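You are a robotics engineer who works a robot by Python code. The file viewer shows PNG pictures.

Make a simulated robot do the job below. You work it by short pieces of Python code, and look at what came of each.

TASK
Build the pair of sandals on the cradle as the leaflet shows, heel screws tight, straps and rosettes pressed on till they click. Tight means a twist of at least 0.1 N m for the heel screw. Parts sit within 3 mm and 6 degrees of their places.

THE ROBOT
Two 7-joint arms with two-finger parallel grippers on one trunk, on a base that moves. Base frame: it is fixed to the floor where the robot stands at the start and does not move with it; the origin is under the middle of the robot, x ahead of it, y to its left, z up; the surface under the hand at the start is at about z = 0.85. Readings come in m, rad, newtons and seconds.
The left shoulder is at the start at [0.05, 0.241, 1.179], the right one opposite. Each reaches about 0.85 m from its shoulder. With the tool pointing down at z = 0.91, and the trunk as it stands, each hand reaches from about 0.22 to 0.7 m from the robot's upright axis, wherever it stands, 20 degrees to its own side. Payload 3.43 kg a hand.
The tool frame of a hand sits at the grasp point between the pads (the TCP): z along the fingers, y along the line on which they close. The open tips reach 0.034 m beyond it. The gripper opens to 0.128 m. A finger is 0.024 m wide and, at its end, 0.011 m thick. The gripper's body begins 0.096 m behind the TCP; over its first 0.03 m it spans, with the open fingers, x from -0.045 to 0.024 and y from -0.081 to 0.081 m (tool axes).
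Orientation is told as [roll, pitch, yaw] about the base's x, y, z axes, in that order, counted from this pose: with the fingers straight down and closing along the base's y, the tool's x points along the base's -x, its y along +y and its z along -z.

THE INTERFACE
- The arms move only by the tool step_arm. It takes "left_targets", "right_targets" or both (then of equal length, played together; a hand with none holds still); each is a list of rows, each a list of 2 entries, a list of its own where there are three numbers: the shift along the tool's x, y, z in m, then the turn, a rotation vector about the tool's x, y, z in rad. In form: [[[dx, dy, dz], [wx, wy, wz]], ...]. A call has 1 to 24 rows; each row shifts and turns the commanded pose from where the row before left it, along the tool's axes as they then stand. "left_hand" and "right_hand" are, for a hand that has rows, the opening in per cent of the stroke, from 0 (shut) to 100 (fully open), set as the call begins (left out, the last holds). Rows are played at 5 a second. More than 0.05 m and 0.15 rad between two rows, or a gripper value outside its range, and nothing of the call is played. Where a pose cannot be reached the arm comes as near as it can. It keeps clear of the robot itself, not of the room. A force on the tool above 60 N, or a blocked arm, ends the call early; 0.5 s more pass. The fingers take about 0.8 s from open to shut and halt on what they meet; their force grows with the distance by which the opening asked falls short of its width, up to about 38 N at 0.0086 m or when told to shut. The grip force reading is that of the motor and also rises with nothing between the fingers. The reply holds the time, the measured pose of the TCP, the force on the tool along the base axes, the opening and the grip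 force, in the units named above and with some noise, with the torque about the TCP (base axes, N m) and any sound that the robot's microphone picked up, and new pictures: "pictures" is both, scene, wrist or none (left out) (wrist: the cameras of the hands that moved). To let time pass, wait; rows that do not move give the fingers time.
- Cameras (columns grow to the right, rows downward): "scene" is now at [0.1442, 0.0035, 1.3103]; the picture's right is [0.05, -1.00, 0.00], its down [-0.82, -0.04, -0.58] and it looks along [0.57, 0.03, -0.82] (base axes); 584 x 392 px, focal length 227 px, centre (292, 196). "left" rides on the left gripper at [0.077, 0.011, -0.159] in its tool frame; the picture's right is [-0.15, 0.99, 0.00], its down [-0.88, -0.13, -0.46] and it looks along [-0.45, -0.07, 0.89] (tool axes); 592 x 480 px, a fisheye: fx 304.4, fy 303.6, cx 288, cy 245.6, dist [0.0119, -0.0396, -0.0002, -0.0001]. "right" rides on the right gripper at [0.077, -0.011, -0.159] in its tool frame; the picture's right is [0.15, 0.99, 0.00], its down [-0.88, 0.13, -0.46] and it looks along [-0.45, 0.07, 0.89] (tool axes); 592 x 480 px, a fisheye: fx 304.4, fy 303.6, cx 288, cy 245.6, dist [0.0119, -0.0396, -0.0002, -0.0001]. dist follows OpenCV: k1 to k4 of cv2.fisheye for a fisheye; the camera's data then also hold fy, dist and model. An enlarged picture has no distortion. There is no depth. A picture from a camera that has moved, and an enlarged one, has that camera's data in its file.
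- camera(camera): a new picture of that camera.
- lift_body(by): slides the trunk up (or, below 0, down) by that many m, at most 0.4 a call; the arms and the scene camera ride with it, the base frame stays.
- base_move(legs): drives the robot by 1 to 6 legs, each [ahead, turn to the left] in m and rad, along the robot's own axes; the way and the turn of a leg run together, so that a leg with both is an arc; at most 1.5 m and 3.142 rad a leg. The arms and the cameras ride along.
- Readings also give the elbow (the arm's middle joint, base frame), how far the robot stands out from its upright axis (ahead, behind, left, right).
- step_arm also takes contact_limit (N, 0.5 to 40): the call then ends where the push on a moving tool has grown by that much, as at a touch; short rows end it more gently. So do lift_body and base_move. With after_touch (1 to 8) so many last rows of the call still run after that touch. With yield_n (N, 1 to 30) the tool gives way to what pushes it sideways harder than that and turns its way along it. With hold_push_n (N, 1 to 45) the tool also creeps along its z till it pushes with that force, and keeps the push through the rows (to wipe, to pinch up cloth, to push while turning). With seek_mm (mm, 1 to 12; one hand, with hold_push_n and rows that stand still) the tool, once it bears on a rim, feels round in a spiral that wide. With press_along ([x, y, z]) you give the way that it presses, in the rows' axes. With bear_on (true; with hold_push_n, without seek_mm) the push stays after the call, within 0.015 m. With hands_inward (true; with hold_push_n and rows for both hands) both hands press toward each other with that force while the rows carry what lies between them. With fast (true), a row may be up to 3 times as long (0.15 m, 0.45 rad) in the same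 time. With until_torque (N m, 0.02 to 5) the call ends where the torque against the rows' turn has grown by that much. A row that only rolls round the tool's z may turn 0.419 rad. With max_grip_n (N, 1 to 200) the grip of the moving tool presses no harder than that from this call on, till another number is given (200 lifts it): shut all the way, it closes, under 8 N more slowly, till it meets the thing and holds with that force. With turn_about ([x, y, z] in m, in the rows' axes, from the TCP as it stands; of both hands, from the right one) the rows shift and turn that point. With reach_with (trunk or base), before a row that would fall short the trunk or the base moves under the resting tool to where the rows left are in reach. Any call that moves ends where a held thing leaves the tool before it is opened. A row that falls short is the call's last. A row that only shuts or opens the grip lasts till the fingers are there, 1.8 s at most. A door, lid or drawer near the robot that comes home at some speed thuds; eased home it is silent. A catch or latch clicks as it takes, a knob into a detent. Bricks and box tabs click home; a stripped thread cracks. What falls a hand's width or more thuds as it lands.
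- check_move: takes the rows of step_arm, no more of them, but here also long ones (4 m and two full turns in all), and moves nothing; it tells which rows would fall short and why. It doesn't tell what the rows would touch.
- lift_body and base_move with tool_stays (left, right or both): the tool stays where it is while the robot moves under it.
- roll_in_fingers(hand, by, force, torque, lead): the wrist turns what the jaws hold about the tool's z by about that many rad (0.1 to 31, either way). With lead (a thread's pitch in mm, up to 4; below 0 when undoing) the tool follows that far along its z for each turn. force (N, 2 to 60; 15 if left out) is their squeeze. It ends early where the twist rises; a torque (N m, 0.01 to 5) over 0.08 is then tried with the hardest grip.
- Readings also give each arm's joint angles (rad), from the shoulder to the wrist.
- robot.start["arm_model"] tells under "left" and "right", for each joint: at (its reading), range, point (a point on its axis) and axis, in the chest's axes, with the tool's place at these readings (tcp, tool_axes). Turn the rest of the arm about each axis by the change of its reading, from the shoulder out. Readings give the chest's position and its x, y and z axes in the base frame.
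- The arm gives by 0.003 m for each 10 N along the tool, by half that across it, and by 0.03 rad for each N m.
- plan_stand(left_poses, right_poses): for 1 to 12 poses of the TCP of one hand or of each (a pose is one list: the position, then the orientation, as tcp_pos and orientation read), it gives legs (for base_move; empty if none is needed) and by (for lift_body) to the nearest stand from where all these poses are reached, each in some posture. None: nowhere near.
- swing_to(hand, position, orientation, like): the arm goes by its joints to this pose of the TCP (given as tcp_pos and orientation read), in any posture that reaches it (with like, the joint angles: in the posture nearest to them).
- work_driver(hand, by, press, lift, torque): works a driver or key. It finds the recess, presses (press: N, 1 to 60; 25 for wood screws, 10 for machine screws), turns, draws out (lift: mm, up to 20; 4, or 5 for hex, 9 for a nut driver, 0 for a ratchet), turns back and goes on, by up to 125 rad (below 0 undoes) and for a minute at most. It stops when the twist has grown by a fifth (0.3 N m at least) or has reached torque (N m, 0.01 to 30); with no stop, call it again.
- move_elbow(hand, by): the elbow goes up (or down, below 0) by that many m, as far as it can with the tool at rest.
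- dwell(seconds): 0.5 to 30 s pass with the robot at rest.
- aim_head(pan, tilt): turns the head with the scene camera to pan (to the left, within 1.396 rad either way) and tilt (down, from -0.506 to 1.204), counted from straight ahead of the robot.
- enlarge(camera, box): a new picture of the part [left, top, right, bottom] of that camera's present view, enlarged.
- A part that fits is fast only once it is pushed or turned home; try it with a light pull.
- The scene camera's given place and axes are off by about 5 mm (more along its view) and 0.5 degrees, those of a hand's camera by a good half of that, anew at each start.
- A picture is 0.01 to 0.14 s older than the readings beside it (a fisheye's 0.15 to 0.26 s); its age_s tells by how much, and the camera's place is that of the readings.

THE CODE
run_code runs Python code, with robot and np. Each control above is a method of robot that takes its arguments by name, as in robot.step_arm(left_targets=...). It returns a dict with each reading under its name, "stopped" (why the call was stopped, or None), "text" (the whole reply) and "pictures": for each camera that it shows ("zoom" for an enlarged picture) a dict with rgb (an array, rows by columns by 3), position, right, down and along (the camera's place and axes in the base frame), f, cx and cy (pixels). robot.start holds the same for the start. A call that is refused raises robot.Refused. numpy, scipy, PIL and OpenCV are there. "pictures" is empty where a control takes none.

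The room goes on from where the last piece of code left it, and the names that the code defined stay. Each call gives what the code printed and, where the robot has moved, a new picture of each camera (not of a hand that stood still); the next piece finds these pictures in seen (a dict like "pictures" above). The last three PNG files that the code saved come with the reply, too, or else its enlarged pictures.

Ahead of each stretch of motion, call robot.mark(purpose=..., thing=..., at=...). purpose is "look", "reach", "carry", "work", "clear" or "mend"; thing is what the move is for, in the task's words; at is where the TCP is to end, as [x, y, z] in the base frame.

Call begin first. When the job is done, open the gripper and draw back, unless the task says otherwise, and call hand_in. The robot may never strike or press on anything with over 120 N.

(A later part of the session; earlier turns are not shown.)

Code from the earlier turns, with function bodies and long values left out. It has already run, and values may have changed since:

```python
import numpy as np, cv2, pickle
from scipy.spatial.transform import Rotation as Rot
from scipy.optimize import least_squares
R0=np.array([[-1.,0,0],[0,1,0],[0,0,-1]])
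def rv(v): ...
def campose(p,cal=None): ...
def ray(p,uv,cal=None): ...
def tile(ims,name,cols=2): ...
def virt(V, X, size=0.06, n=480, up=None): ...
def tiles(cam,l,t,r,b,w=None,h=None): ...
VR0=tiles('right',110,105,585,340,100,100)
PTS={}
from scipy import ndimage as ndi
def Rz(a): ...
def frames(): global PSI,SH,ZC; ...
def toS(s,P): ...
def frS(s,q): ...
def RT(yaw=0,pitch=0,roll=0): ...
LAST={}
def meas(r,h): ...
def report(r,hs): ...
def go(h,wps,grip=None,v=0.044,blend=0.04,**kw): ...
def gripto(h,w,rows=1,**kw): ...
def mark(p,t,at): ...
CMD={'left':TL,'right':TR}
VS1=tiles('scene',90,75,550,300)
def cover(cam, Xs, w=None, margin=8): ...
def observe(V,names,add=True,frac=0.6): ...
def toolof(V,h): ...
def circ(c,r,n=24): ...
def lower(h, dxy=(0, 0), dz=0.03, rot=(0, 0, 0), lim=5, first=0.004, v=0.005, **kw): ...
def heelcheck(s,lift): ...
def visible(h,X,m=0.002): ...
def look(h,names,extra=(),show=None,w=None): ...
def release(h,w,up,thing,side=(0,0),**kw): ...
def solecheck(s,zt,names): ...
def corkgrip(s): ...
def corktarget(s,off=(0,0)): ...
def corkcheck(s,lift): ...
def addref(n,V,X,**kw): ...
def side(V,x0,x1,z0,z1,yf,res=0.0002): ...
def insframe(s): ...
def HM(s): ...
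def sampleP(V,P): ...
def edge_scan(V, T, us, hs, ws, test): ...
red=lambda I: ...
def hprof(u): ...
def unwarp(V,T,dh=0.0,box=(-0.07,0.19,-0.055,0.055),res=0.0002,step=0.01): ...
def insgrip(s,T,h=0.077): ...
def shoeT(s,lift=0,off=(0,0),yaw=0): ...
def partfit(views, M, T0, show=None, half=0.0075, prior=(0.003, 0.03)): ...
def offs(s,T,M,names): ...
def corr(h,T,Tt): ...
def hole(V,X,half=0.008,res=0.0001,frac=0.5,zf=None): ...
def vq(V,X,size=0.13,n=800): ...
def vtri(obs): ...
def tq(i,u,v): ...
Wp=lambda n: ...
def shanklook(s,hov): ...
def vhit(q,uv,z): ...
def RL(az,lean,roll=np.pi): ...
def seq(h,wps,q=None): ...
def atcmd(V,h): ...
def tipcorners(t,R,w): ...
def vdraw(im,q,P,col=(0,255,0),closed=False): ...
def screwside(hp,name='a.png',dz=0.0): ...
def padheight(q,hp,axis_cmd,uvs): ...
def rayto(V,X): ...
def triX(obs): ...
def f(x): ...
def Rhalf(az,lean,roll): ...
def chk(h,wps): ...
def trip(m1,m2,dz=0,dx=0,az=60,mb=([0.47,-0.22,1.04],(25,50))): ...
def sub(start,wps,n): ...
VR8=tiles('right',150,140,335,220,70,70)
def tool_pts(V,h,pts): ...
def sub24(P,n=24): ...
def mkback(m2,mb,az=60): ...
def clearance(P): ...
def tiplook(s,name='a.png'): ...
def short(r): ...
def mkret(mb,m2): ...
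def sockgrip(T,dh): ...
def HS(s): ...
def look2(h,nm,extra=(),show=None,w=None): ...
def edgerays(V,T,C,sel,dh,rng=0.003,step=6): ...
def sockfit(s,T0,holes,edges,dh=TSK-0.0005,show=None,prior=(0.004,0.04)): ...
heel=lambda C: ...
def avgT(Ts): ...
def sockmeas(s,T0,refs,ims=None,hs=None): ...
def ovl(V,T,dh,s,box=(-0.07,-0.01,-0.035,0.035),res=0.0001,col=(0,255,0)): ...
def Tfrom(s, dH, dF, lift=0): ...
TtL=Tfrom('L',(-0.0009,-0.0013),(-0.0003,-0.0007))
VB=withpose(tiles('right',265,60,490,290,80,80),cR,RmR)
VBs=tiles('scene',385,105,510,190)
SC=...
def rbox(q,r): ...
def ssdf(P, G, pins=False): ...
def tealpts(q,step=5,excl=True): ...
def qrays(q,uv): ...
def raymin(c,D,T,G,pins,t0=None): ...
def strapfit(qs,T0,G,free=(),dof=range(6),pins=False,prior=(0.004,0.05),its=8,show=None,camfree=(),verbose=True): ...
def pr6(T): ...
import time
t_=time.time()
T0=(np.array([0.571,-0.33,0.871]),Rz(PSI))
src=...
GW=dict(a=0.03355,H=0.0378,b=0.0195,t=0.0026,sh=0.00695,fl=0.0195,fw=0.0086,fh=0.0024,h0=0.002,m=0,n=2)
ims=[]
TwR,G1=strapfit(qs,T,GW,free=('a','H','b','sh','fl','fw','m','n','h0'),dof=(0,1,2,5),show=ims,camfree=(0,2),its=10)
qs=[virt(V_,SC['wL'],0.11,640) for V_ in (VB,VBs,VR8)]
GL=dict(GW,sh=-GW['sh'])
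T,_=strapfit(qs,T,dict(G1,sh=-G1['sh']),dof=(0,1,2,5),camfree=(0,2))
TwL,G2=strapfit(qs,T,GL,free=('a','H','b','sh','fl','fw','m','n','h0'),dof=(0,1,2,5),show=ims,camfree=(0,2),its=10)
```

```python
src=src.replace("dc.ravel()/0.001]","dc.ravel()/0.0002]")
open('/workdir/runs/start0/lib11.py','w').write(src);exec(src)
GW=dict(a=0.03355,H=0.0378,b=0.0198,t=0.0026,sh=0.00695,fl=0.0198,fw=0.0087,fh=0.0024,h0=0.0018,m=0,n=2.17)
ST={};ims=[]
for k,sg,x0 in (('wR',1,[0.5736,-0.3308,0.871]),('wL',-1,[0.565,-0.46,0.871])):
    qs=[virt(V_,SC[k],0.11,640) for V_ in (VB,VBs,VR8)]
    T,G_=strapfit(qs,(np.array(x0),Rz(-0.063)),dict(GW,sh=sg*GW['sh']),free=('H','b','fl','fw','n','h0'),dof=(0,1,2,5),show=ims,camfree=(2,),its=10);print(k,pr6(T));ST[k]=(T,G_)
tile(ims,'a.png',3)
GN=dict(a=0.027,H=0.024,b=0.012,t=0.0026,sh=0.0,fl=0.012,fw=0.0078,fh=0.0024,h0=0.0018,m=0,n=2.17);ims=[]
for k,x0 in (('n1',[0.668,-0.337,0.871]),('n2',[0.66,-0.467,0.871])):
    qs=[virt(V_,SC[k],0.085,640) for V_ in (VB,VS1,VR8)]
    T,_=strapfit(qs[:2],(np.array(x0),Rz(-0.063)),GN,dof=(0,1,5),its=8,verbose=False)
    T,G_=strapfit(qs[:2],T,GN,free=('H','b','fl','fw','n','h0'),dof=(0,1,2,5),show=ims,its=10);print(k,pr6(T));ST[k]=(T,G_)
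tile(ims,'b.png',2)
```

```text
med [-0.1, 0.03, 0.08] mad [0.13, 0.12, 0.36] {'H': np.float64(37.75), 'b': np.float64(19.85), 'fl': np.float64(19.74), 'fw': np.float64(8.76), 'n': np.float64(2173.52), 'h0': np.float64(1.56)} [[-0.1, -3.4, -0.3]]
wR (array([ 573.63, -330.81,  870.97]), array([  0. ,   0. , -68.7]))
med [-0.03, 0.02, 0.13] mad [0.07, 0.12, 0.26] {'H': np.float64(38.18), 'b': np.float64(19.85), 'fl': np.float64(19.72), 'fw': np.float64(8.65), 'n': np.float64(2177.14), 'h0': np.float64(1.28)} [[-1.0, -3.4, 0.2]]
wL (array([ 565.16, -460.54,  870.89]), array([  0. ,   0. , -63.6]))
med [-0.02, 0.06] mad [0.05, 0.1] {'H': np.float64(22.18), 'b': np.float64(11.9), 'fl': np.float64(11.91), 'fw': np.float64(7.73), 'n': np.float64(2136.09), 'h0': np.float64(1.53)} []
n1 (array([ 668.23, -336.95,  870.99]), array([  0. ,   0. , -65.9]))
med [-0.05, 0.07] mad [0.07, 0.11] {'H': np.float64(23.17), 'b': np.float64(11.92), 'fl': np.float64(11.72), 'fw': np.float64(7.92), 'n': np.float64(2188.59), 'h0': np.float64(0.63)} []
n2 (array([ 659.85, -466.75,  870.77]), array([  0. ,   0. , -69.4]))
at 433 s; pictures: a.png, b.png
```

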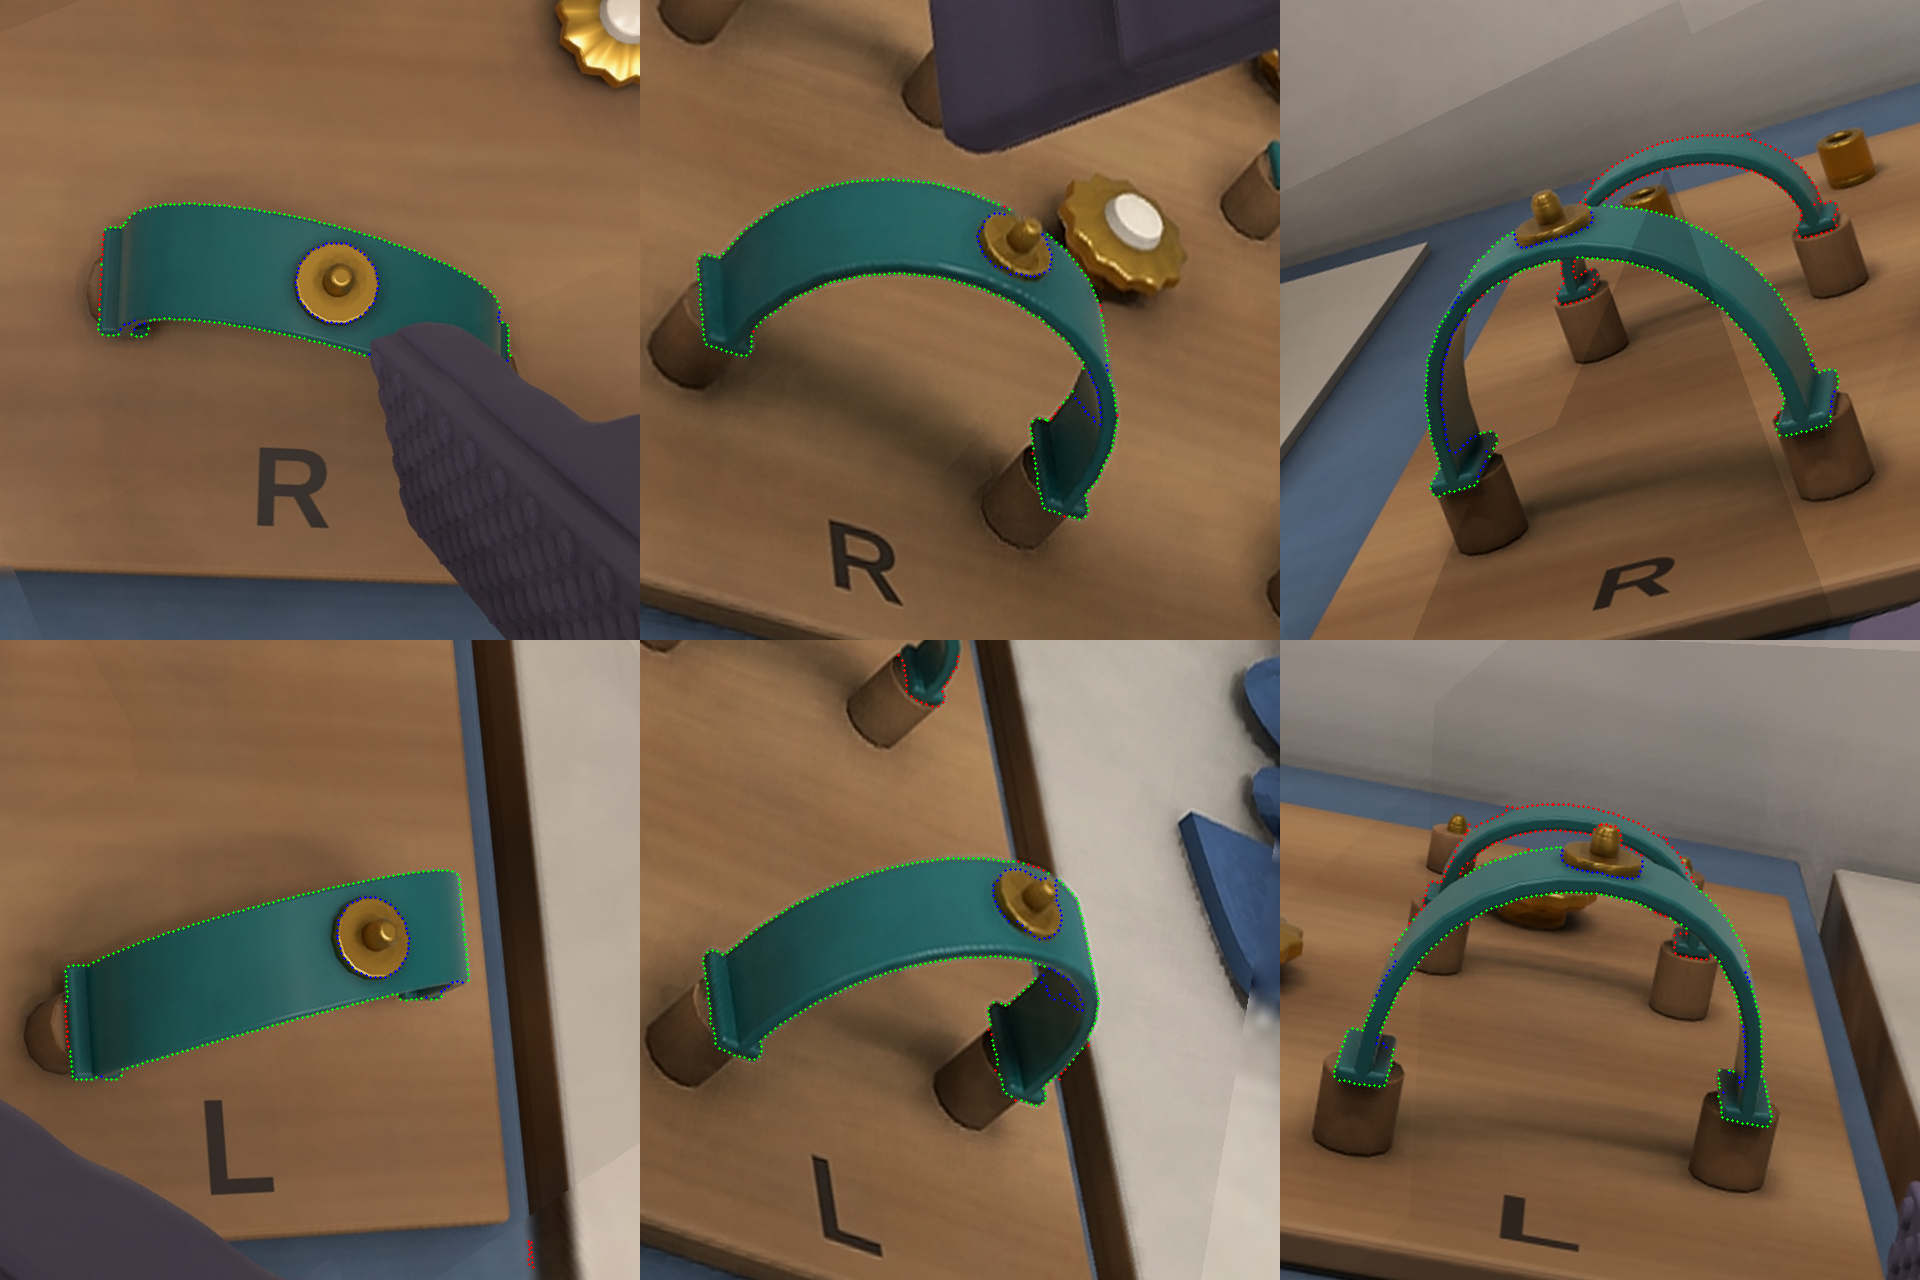

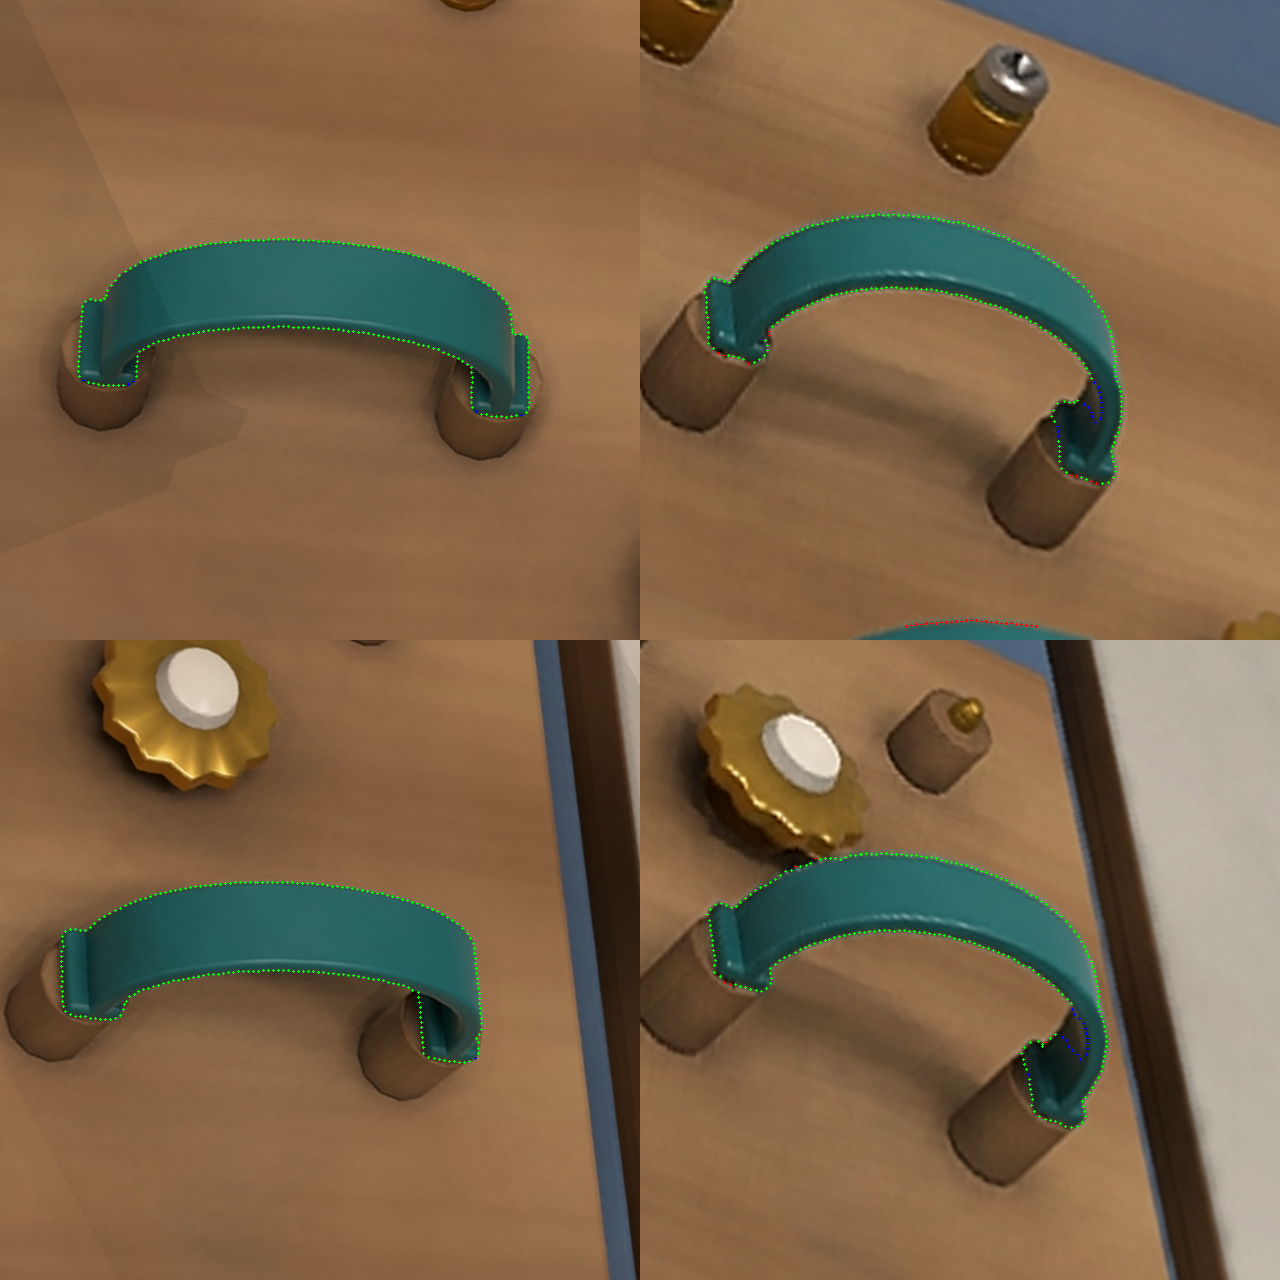

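```python
p=VR0[0]
for uv,yy in [((372,15),0),((400,48),0),((430,68),0),((470,87),0),((520,107),0),((570,122),0),((340,90),-0.1),((425,113),0.1),((305,50),-0.22)]:
    c,D=ray(p,uv);D=D[0];t=(yy-c[1])/D[1];print(uv,np.round(c+D*t,3))
# rosettes
RS={}
def pearl(V,X):
    q=virt(V,X,0.04,400);I=q['rgb'].astype(float);m=((I.min(2)>0.62*I.max(2))&(I.min(2)>150)).astype(np.uint8)
    m=cv2.morphologyEx(m,cv2.MORPH_OPEN,np.ones((9,9)));k,lab,st,ce=cv2.connectedComponentsWithStats(m);i=1+np.argmax(st[1:,4]);im=q['rgb'].copy();cv2.circle(im,tuple(int(a) for a in ce[i]),2,(255,0,0),-1)
    return q,ce[i],im
ims=[]
for k in('r1','r2'):
    ob=[pearl(V_,SC[k]) for V_ in(VB,VS1)];ims+=[o[2] for o in ob];X,e=vtri([(o[0],o[1]) for o in ob]);print(k,np.round(X*1000,1),e);RS[k]=X
tile(ims,'a.png',4)
def ori(R): return [float(a) for a in Rot.from_matrix(R@R0.T).as_euler('xyz')]
Ry=RT(PSI+np.pi/2)
poses=[list(map(float,p_))+ori(Ry) for p_ in ([0.6682,-0.337,0.92],[0.66,-0.467,0.92],[0.66,-0.467,0.96],[0.70,-0.465,0.895],[0.505,0.106,0.94],[0.505,0.106,0.98],[0.46,-0.015,0.95])]
print(robot.plan_stand(right_poses=poses)['text'])
```

```text
(372, 15) [-0.172  0.     0.171]
(400, 48) [ 0.025 -0.     0.531]
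(430, 68) [0.095 0.    0.723]
(470, 87) [0.133 0.    0.874]
(520, 107) [0.152 0.    0.991]
(570, 122) [0.155 0.    1.074]
(340, 90) [ 0.158 -0.1    0.36 ]
(425, 113) [0.172 0.1   0.522]
(305, 50) [ 0.072 -0.22   0.452]
r1 [ 636.8 -398.6  869.7] [0.21, 0.21]
r2 [ 708.7 -462.7  870.9] [0.06, 0.06]
legs: [[0.0, -1.571], [0.225, 0.0], [0.0, 2.618]]
by: 0.0
at 433 s; pictures: scene, a.png
```

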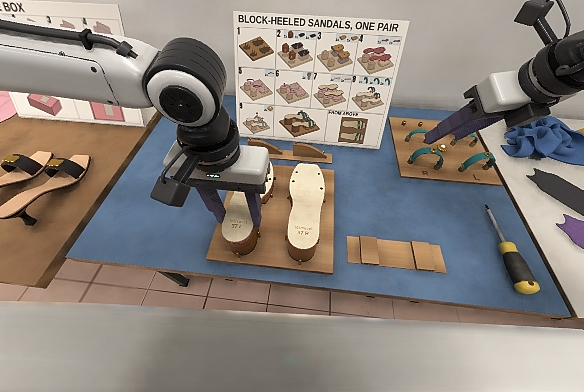

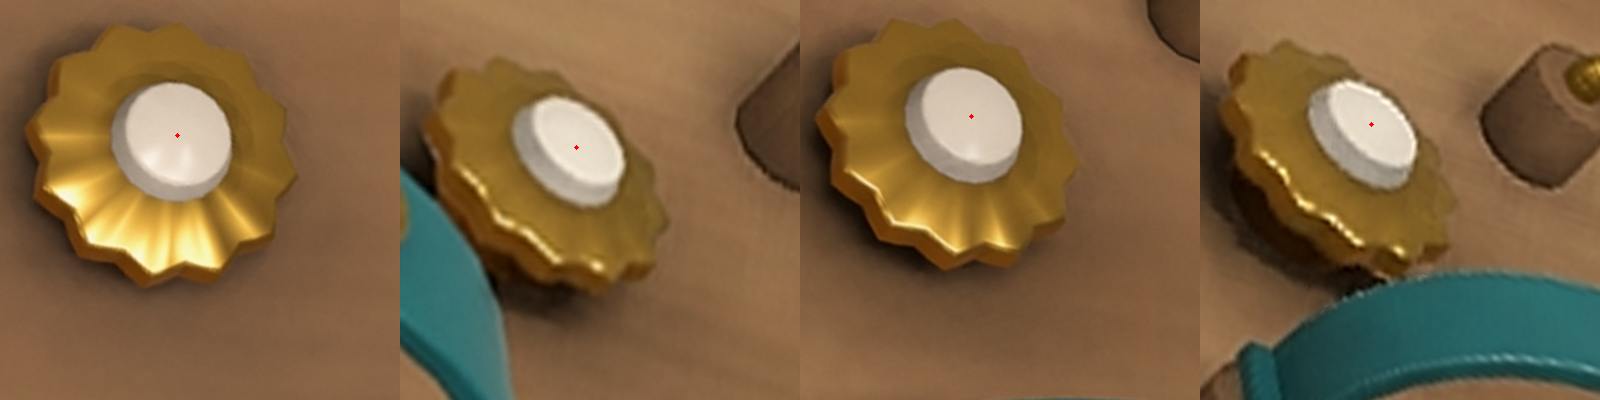

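```python
al=0.40;ah=0.03;cb=np.array([ah*np.sin(al)/al,ah*(1-np.cos(al))/al,0])
def emu(p,R): return Rz(-al)@(np.array(p)-cb),Rz(-al)@R
Y=lambda a=0:RT(PSI+np.pi/2+a)
sk=np.arctan(6.95/33.55)
W=[([0.668,-0.337,0.99],Y()),([0.668,-0.337,0.92],Y()),([0.6,-0.2,1.0],Y()),([0.506,0.106,0.945],Y()),([0.6,-0.2,1.0],Y()),([0.66,-0.467,0.97],Y()),([0.66,-0.467,0.92],Y()),([0.5,-0.016,0.945],Y()),([0.574,-0.331,0.935],Y(-sk)),([0.463,-0.015,0.957],Y(-sk)),([0.565,-0.46,0.935],Y(sk)),([0.47,0.109,0.957],Y(sk)),([0.637,-0.4,0.895],Y()),([0.709,-0.463,0.895],Y())]
We=[emu(*w) for w in W]
q=seq('right',We)
print(chk('right',We[:8]));print(chk('right',We[:1]+We[8:]))
```

```text
[ 0.455 -0.565  0.99 ] [ 0.99  1.12 -0.5   1.24 -2.01  1.98  1.93] el [ 0.18 -0.52  1.12] err 0.0000 0.000
[ 0.455 -0.565  0.92 ] [ 0.81  1.13 -0.49  1.25 -1.98  1.8   1.94] el [ 0.16 -0.52  1.09] err 0.0000 0.000
[ 0.446 -0.412  1.   ] [ 1.07  1.12 -0.72  1.69 -1.75  1.98  2.48] el [ 0.19 -0.51  1.12] err 0.0000 0.000
[ 0.478 -0.093  0.945] [ 1.13  0.33 -0.94  1.56 -2.01  1.98  2.97] el [ 0.32 -0.33  1.06] err 0.0111 0.078
[ 0.446 -0.412  1.   ] [ 1.11  1.14 -0.79  1.69 -1.72  1.95  2.49] el [ 0.19 -0.52  1.13] err 0.0000 0.000
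[ 0.397 -0.681  0.97 ] [ 1.11  1.32 -0.79  0.95 -1.86  1.77  1.6 ] el [ 0.14 -0.54  1.15] err 0.0000 0.000
[ 0.397 -0.681  0.92 ] [ 0.98  1.32 -0.81  0.95 -1.79  1.64  1.6 ] el [ 0.13 -0.54  1.14] err 0.0000 0.000
[ 0.425 -0.204  0.945] [ 1.    0.72 -0.84  1.92 -1.86  1.98  2.97] el [ 0.26 -0.43  1.06] err 0.0081 0.061
[ 0.371 -0.522  0.935] [ 0.63  1.56 -0.65  1.73 -1.58  1.55  2.4 ] el [ 0.07 -0.55  1.18] err 0.0000 0.000
[ 0.391 -0.188  0.957] [ 0.81  0.74 -0.62  2.02 -1.87  1.98  2.97] el [ 0.23 -0.44  1.03] err 0.0348 0.265
[ 0.312 -0.638  0.935] [ 0.5   1.81 -0.78  1.49 -1.34  1.33  1.58] el [ 0.03 -0.55  1.24] err 0.0000 0.000
[ 0.446 -0.077  0.957] [ 1.18  0.35 -1.03  1.69 -1.9   1.98  2.97] el [ 0.33 -0.33  1.08] err 0.0060 0.044
[ 0.402 -0.611  0.895] [ 0.81  1.4  -0.81  1.29 -1.69  1.54  1.88] el [ 0.11 -0.54  1.14] err 0.0000 0.000
[ 0.444 -0.697  0.895] [ 1.24  1.04 -0.89  0.45 -1.99  1.58  1.39] el [ 0.22 -0.5   1.13] err 0.0001 0.001
every row is in reach
right hand would fall short: row 3, 4, 5, 6, 7 (row 3: joint 2, 7 at its end (1 is at the shoulder); short by 0.07 m and 0.0 rad; another posture of the arm reaches the last pose; with reach_with the robot looks for a place from which the rows are in reach)
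at 433 s; pictures: scene
```

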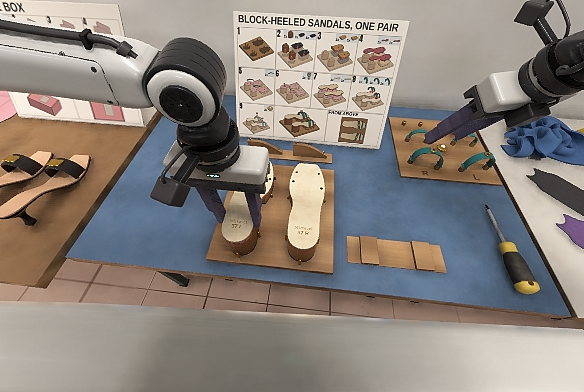

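```python
Y=lambda a=0:RT(PSI-np.pi/2+a)
W=[([0.668,-0.337,0.99],Y()),([0.668,-0.337,0.92],Y()),([0.6,-0.2,1.0],Y()),([0.506,0.106,0.945],Y()),([0.6,-0.2,1.0],Y()),([0.66,-0.467,0.97],Y()),([0.66,-0.467,0.92],Y()),([0.5,-0.016,0.945],Y()),([0.574,-0.331,0.935],Y(-sk)),([0.463,-0.015,0.957],Y(-sk)),([0.565,-0.46,0.935],Y(sk)),([0.47,0.109,0.957],Y(sk)),([0.637,-0.4,0.895],Y()),([0.463,-0.015,0.98],Y()),([0.709,-0.463,0.895],Y()),([0.47,0.109,0.98],Y())]
We=[emu(*w) for w in W]
q=seq('right',We)
print(chk('right',We[:8]));print(chk('right',We[:1]+We[8:12]));print(chk('right',We[:1]+We[12:]))
```

```text
[ 0.455 -0.565  0.99 ] [ 1.05  1.16 -0.61  1.24 -1.93  1.93 -1.19] el [ 0.17 -0.52  1.13] err 0.0000 0.000
[ 0.455 -0.565  0.92 ] [ 0.88  1.17 -0.63  1.25 -1.91  1.76 -1.18] el [ 0.16 -0.52  1.11] err 0.0000 0.000
[ 0.446 -0.412  1.   ] [ 1.07  1.12 -0.72  1.69 -1.75  1.98 -0.66] el [ 0.19 -0.51  1.12] err 0.0000 0.000
[ 0.478 -0.093  0.945] [ 1.19  0.36 -1.05  1.61 -1.94  1.94 -0.02] el [ 0.33 -0.33  1.08] err 0.0000 0.000
[ 0.446 -0.412  1.   ] [ 1.11  1.14 -0.79  1.69 -1.72  1.95 -0.65] el [ 0.19 -0.52  1.13] err 0.0000 0.000
[ 0.397 -0.681  0.97 ] [ 1.11  1.32 -0.79  0.95 -1.86  1.77 -1.55] el [ 0.14 -0.54  1.15] err 0.0000 0.000
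[ 0.397 -0.681  0.92 ] [ 0.98  1.32 -0.81  0.95 -1.79  1.64 -1.54] el [ 0.13 -0.54  1.14] err 0.0000 0.000
[ 0.425 -0.204  0.945] [ 1.1   0.74 -0.97  1.95 -1.81  1.93 -0.05] el [ 0.27 -0.44  1.08] err 0.0000 0.000
[ 0.371 -0.522  0.935] [ 0.84  1.57 -0.86  1.73 -1.58  1.55 -0.74] el [ 0.07 -0.55  1.18] err 0.0000 0.000
[ 0.391 -0.188  0.957] [ 1.12  0.75 -0.98  2.07 -1.75  1.95  0.29] el [ 0.27 -0.44  1.08] err 0.0000 0.000
[ 0.312 -0.638  0.935] [ 0.85  1.75 -1.02  1.49 -1.44  1.42 -1.55] el [ 0.03 -0.55  1.21] err 0.0000 0.000
[ 0.446 -0.077  0.957] [ 1.25  0.37 -1.12  1.72 -1.84  1.93 -0.08] el [ 0.33 -0.34  1.09] err 0.0000 0.000
[ 0.402 -0.611  0.895] [ 0.92  1.41 -0.96  1.29 -1.65  1.52 -1.26] el [ 0.11 -0.54  1.15] err 0.0000 0.000
[ 0.391 -0.188  0.98 ] [ 1.21  0.76 -1.01  2.07 -1.67  1.95  0.11] el [ 0.28 -0.44  1.11] err 0.0000 0.000
[ 0.444 -0.697  0.895] [ 1.27  1.05 -1.01  0.45 -1.9   1.57 -1.74] el [ 0.21 -0.5   1.14] err 0.0001 0.001
[ 0.446 -0.077  0.98 ] [ 1.31  0.37 -1.13  1.71 -1.77  1.94  0.14] el [ 0.34 -0.34  1.11] err 0.0000 0.000
every row is in reach
every row is in reach
every row is in reach
at 433 s; pictures: scene
```

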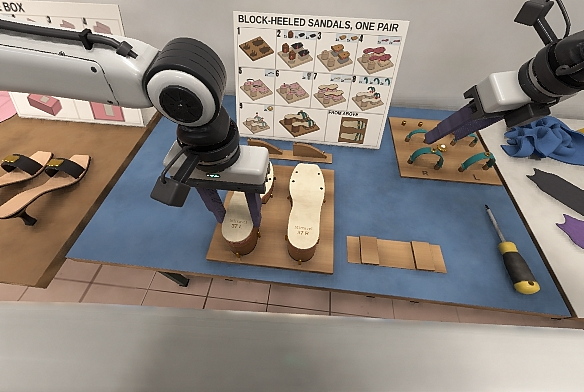

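```python
p,R=CMD['left'];pk=np.array([0.456,0.2025,1.03])
mark('clear','sock 37 L',pk)
r=gripto('left',0.076,quiet=True)
r=go('left',[(p+[0,0,0.05],R,0.035),(pk,R)],hold=2)
XL={k:TtL[1]@(v+[0,0,0.0013])+TtL[0] for k,v in HS('L').items()}
Vs=cover('scene',list(XL.values())+[PTS['sR_'+k] for k in XL]+[frS('L',[-.06,0,.07]),frS('R',[-.06,0,.07])])
V2=look2('right',['sR_lf','sR_rf','sR_lr','sR_rr'],list(XL.values()));ims=[]
for k in XL:
    a,i1,_=hole(Vs,XL[k],frac=0.7,half=0.007);b,i2,_=hole(V2,XL[k],frac=0.7,half=0.007);ims+=[i1,i2]
    X,e=triX([(Vs,a),(V2,b)]);print('L',k,np.round(toS('L',X)*1000,2),e);PTS['sL_'+k]=X
    a,i1,_=hole(Vs,PTS['sR_'+k],frac=0.7,half=0.007);print('R',k,np.round(toS('R',a)*1000,2))
tile(ims,'c.png',8)
tile([virt(Vs,frS('L',[0.03,0.0,0.04]),0.27,900),virt(Vs,frS('R',[0.03,0.0,0.04]),0.27,900)],'a.png')
```

```text
left t=435.4 tcp [ 455.5  201.2 1029.2] err [-0.5 -1.3 -0.8] mrad [ 2. -1. -7.] F [-0.7, -0.2, -0.5] T [-0.03, 0.03, 0.03] w 0.076 gf 0.0
  STOP: None | ["left joints allow a turn about the tool's z of: [3.84, -2.094]"]
cam corr [ 1.92 -1.22 -0.67 -1.54 -1.81 -1.05] res {'sR_lf': 0.01, 'sR_rf': 0.01, 'sR_lr': 0.02, 'sR_rr': 0.03}
tool-cmd [-1.83 -0.33  1.36] mrad [-1.  -3.8 -4.4]
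L lf [149.66  25.33  26.94] [0.04, 0.04]
R lf [150.55  28.37  27.07]
L rf [149.8  -28.73  27.03] [0.04, 0.04]
R rf [150.78 -25.66  27.18]
L lr [106.65  32.91  26.95] [0.04, 0.04]
R lr [121.52  33.51  27.06]
L rr [120.82 -34.11  27.01] [0.03, 0.03]
R rr [107.82 -33.61  27.19]
at 435 s; pictures: scene, left, c.png, a.png
```

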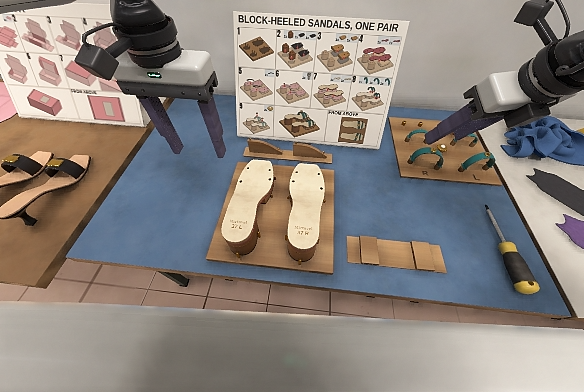

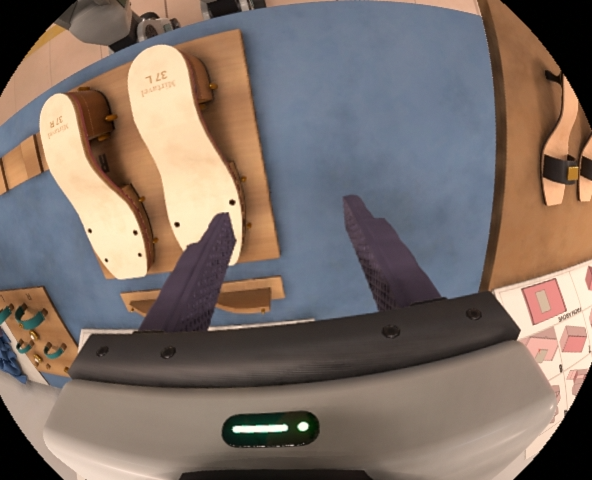

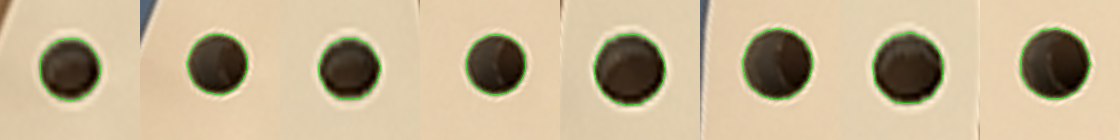

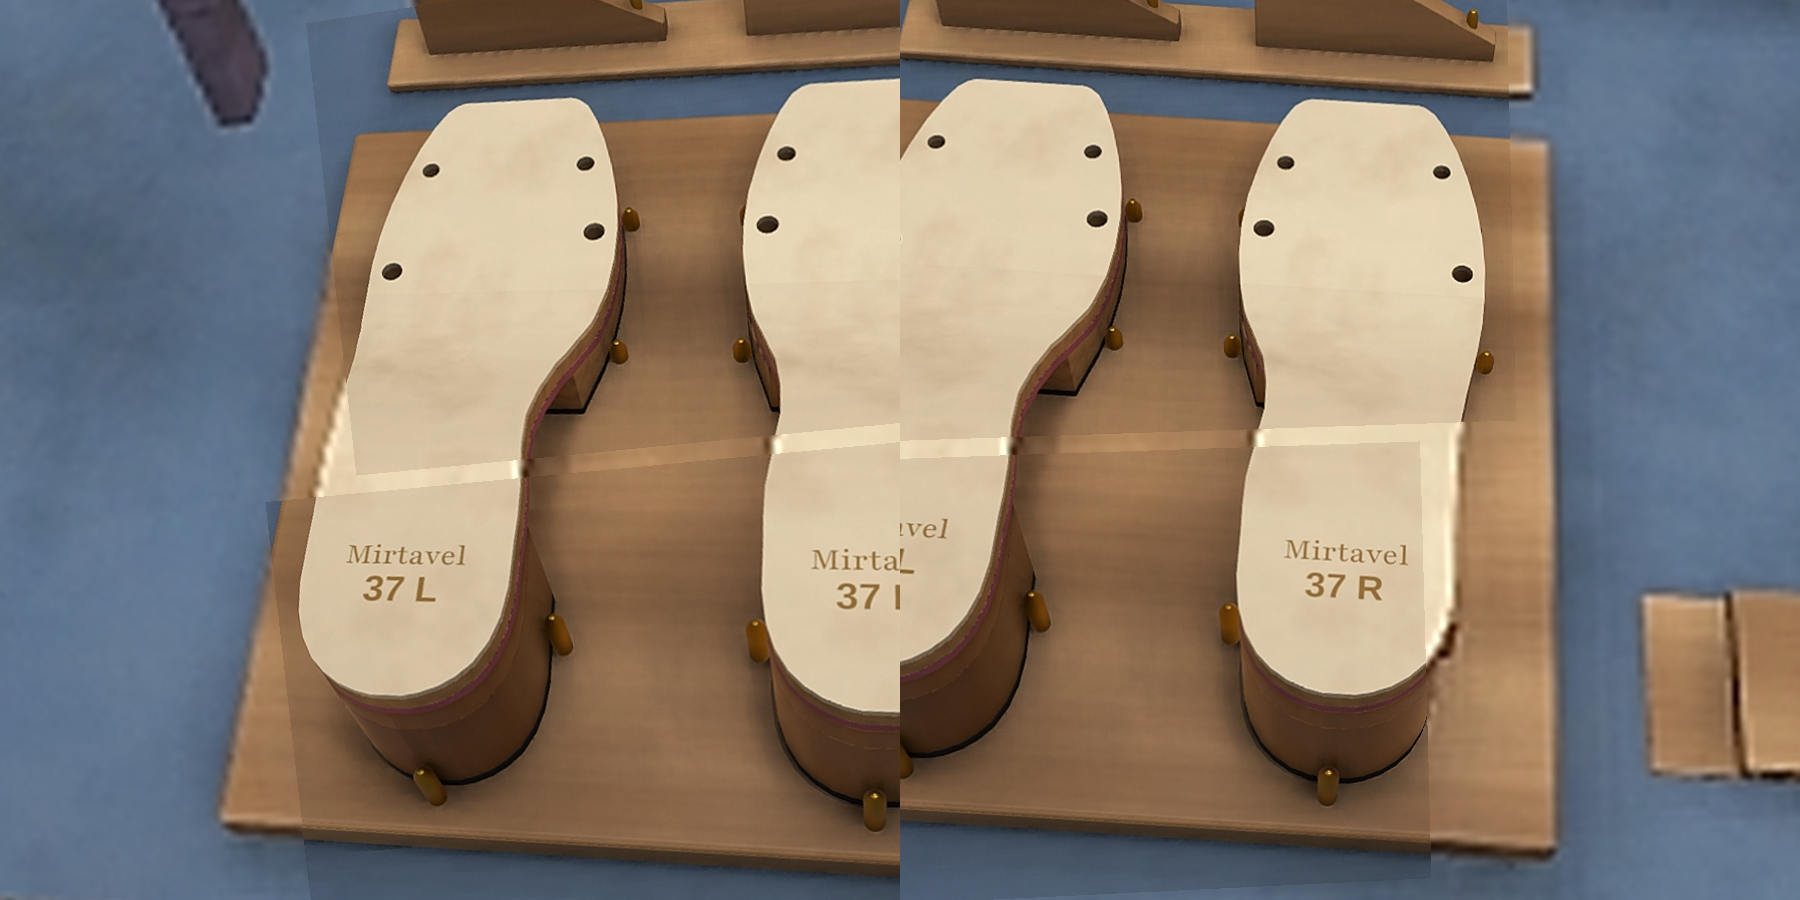

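```python
SOCK=[k for k in PTS if k[:3] in('sR_','sL_')]
gN=lambda T:T[0]+[0,0,0.0145+0.034]
mark('reach','narrow strap',gN(ST['n1'][0]))
r=robot.base_move(legs=[[0.03,0.40]]);print(r['text'])
for h in('left','right'): CMD[h]=meas(r,h)
report(r,['left','right'])
```

```text
clock: 437.3
left_tcp_pos: [0.3706, 0.3697, 1.03]
left_orientation: [0.002, 0.005, 0.333]
left_wrist_force: [0.7, -0.2, -0.1]
left_ft_torque: [-0.01, 0.0, 0.0]
left_grip_width: 0.076
left_grip_force: 0.2
left_joint angles: [1.922, 0.759, -1.756, 1.766, 1.833, -1.585, 0.918]
left_elbow: [0.1093, 0.52, 1.2594]
right_tcp_pos: [0.623, -0.069, 1.0216]
right_orientation: [-0.001, 0.441, -2.485]
right_wrist_force: [-0.3, -0.8, 0.1]
right_ft_torque: [-0.01, 0.0, -0.03]
right_grip_width: 0.0563
right_grip_force: 0.0
right_joint angles: [0.922, 0.906, -0.518, 1.911, -2.009, 1.756, 0.391]
right_elbow: [0.4186, -0.3508, 1.0736]
trunk travel left (down, up): [-0.35, 0.051]
robot x, y, heading: [0.0285, 0.0051, 0.403]
stands out: [0.552, 0.28, 0.507, 0.554]
chest position: [0.0289, 0.0045, 1.1789]
chest axes: [[0.9212, 0.3891, 0.0001], [-0.3891, 0.9212, -0.0001], [-0.0001, 0.0, 1.0]]
head pan, tilt: [0.049, 0.958]
left t=437.3 tcp [ 370.6  369.7 1030. ] err [0. 0. 0.] mrad [0. 0. 0.] F [0.7, -0.2, -0.1] T [-0.01, 0.0, 0.0] w 0.076 gf 0.2
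right t=437.3 tcp [ 623.   -69.  1021.6] err [0. 0. 0.] mrad [0. 0. 0.] F [-0.3, -0.8, 0.1] T [-0.01, 0.0, -0.03] w 0.0563 gf 0.0
at 437 s; pictures: scene, right, left
```

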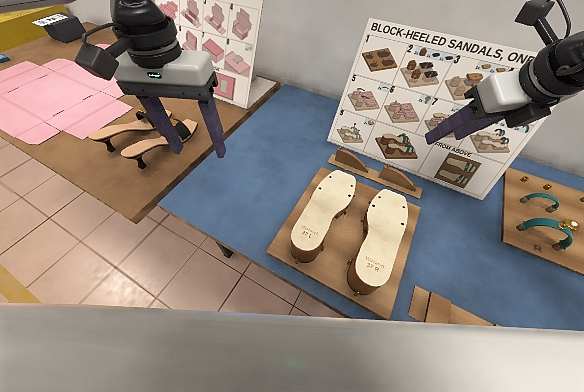

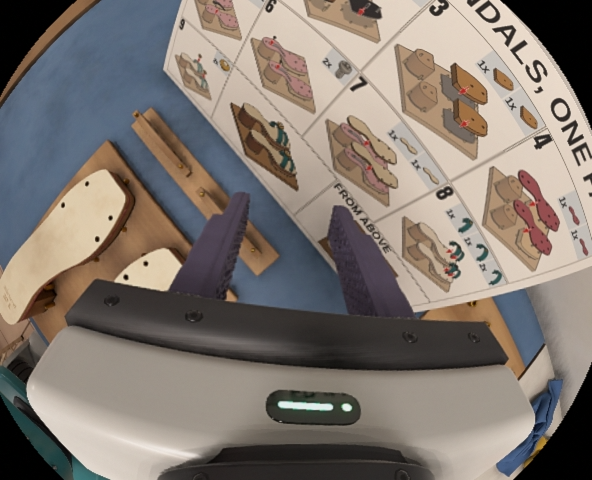

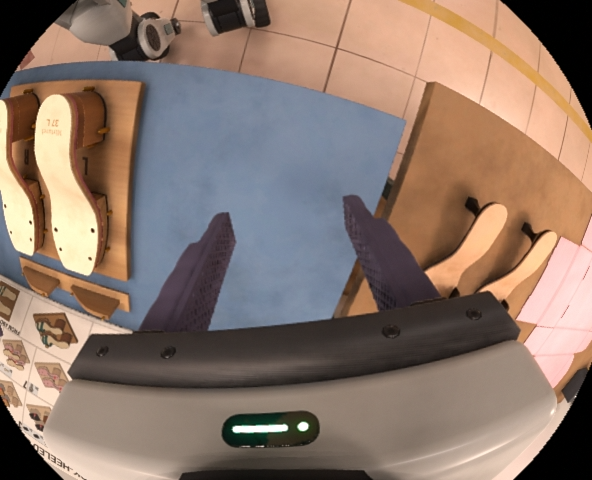

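```python
Vq=tiles('right',395,190,520,300,70,70)
Vq2=tiles('right',170,45,310,200,80,80)
c=campose(Vq[0])[0]
def onpix(V,uv,dist=0.22): cc,D=ray(V[0],uv);return cc+D[0]*dist
tile([virt(Vq,onpix(Vq,(450,255)),0.095,900,up=[0.5,0,0.85]),virt(Vq2,onpix(Vq2,(245,125)),0.15,900,up=[0.5,0,0.85])],'a.png')
mark('look','straps and sandals',CMD['right'][0])
r=robot.aim_head(pan=-0.55,tilt=0.958);LAST.update({k:v for k,v in r.items() if k!='pictures'})
Vs=cover('scene',[PTS[n] for n in SOCK]+[ST[k][0][0]+[0,s_*0.03,h_] for k in ST for s_ in(-1,1) for h_ in(0,0.04)])
out,ims=observe(Vs,SOCK);tile(ims,'b.png',8)
for k in ST:
    T,_=strapfit([virt(Vs,SC[k],0.11 if k[0]=='w' else 0.085,640)],ST[k][0],ST[k][1],dof=(0,1,5));print(k,np.round((T[0]-ST[k][0][0])*1000,2),pr6(T)[1])
```

```text
sR_rf [0.13 0.08]; sR_lf [ 0.2  -0.02]; sR_rr [0.13 0.03]; sR_lr [ 0.18 -0.01]; sL_lf [0.2  0.08]; sL_rf [0.18 0.09]; sL_lr [0.16 0.07]; sL_rr [0.17 0.06]; 
med [0.05] mad [0.12] {} []
wR [ 0.21 -0.03  0.  ] [  0.    0.  -65.5]
med [0.03] mad [0.11] {} []
wL [ 0.2  -0.05  0.  ] [  0.    0.  -63.6]
med [0.0] mad [0.05] {} []
n1 [0.01 0.09 0.  ] [  0.    0.  -66.7]
med [-0.01] mad [0.07] {} []
n2 [0.09 0.05 0.  ] [  0.    0.  -71.4]
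at 439 s; pictures: scene, a.png, b.png
```

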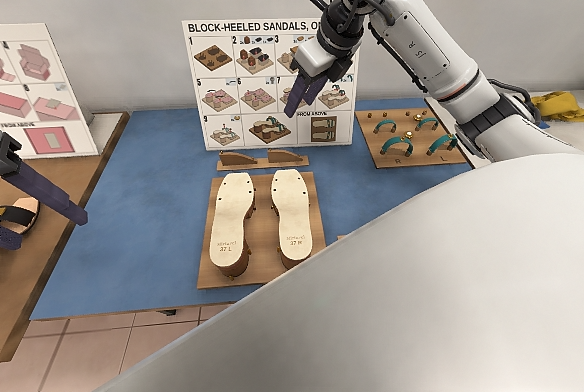

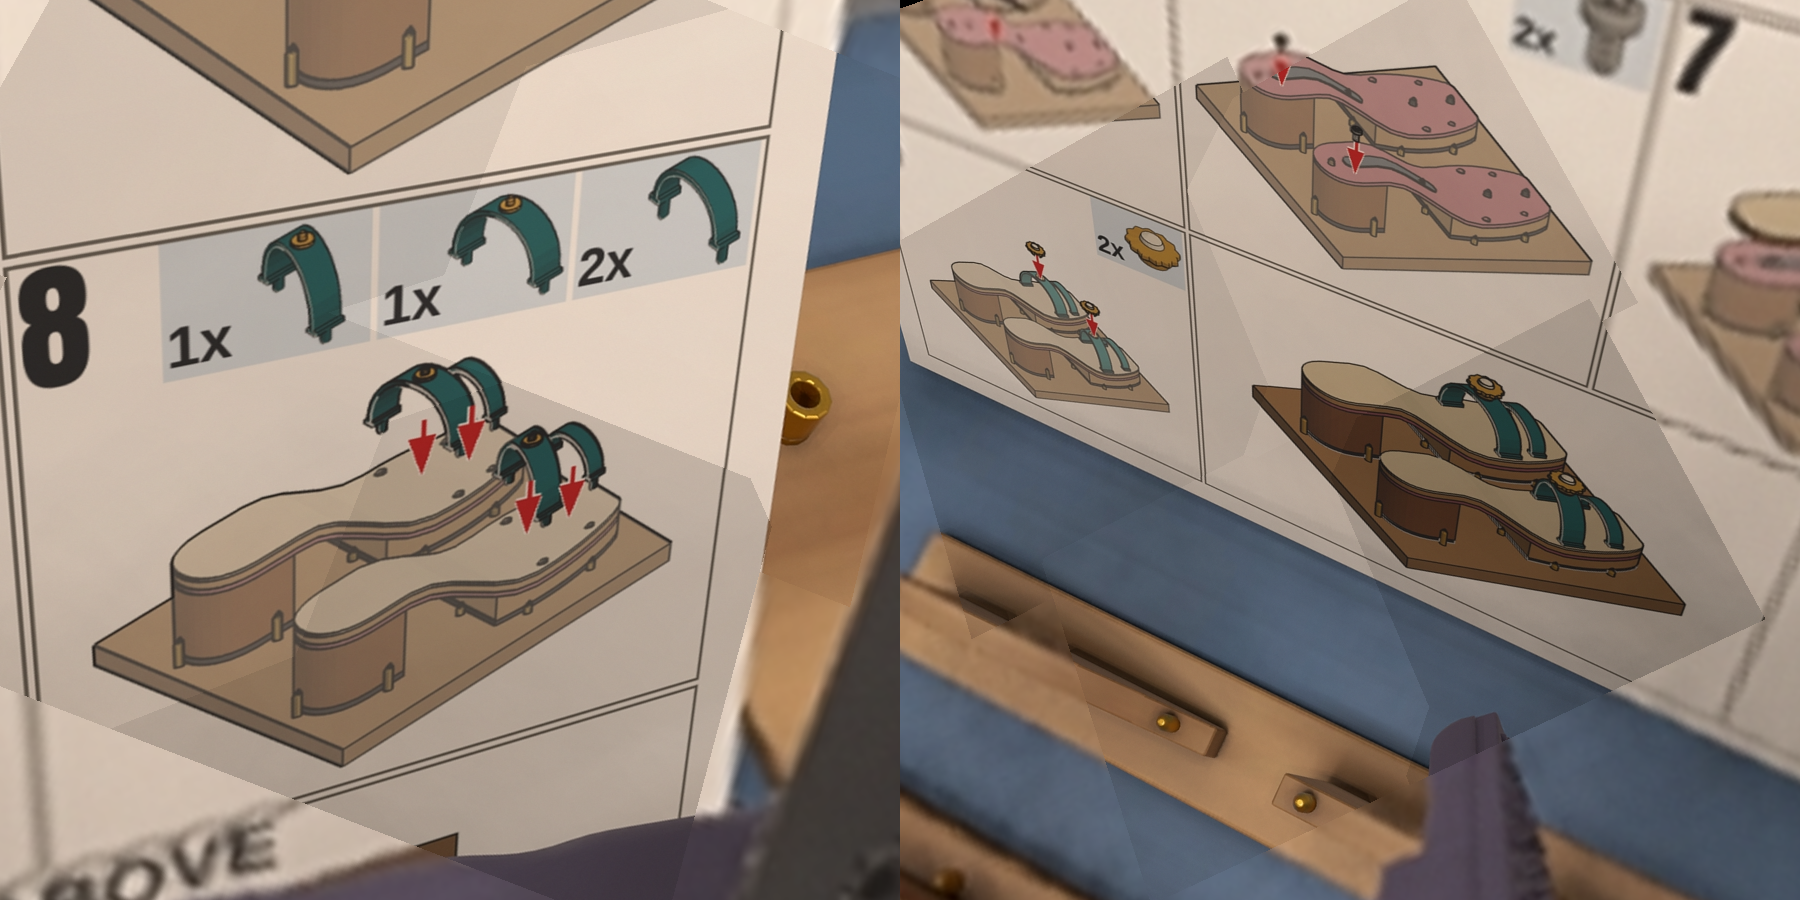

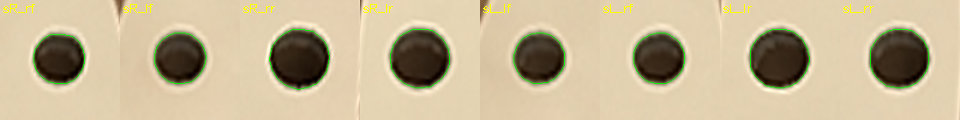

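```python
GN=dict(a=0.027,H=0.0225,b=0.0119,t=0.0026,sh=0.0,fl=0.0119,fw=0.0078,fh=0.0024,h0=0.0012,m=0,n=2.16)
GW=dict(a=0.03355,H=0.038,b=0.01985,t=0.0026,sh=0.00695,fl=0.01975,fw=0.0087,fh=0.0024,h0=0.0014,m=0,n=2.175)
GG={'n1':GN,'n2':GN,'wR':GW,'wL':dict(GW,sh=-GW['sh'])}
def sgrip(k,T):
    G=GG[k];h=0.011 if k[0]=='n' else 0.029
    return T[0]+T[1]@[0,0,h+0.034],T[1]@RT(-np.pi/2-np.arctan(G['sh']/G['a']))
k='n1';g,Rg=sgrip(k,ST[k][0])
mark('reach','narrow strap',g)
p,R=CMD['right'];Rm_=R@rv(Rot.from_matrix(R.T@Rg).as_rotvec()*0.85)
wps=[(np.array([0.635,-0.29,1.015]),Rm_,0.08),(g+[0,0,0.055],Rg,0.03),(g+[0,0,0.022],Rg)]
print(chk('right',wps))
r=go('right',wps,grip=0.03,hold=2,max_grip_n=200)
def seeS(h,T,k,size=None,w=110):
    G=GG[k];pts=[T[0]+T[1]@[sg*G['sh'],sg*G['a'],hh] for sg in(1,-1) for hh in(-0.012,0.0,0.02)]+[T[0]+T[1]@[0,0,G['H']]]
    return cover(h,pts,w)
def vq(V,T,k): return virt(V,T[0]+[0,0,GG[k]['H']*0.35],0.085 if k[0]=='n' else 0.11,640)
Vr=seeS('right',ST[k][0],k);ims=[]
Tc,_=strapfit([vq(atcmd(Vr,'right'),ST[k][0],k)],ST[k][0],GG[k],dof=(0,1,2,5),show=ims);print(np.round((Tc[0]-ST[k][0][0])*1000,2),pr6(Tc)[1])
Tm,_=strapfit([vq(Vr,ST[k][0],k)],ST[k][0],GG[k],dof=(0,1,2,5));print(np.round((Tm[0]-ST[k][0][0])*1000,2),pr6(Tm)[1])
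Vs=cover('scene',[g+[0,0,-0.03],g+[0,0.03,-0.04],g+[0,-0.03,-0.04]]);ims.append(virt(Vs,g+[0,0,-0.02],0.1,640)['rgb'])
tile(ims,'a.png')
```

```text
every row is in reach
right t=441.2 tcp [ 668.6 -337.2  938.2] err [ 0.4 -0.3  0.2] mrad [-5.  0. -1.] F [-1.0, -0.7, 0.0] T [0.0, 0.0, 0.0] w 0.0305 gf 0.0
  STOP: None | ["right joints allow a turn about the tool's z of: [4.189, -1.745]"]
med [-0.01] mad [0.04] {} []
[-0.32 -0.07 -2.63] [  0.    0.  -62.5]
med [-0.02] mad [0.04] {} []
[-2.42 -0.59 -1.82] [  0.    0.  -65.4]
at 441 s; pictures: scene, right, a.png
```

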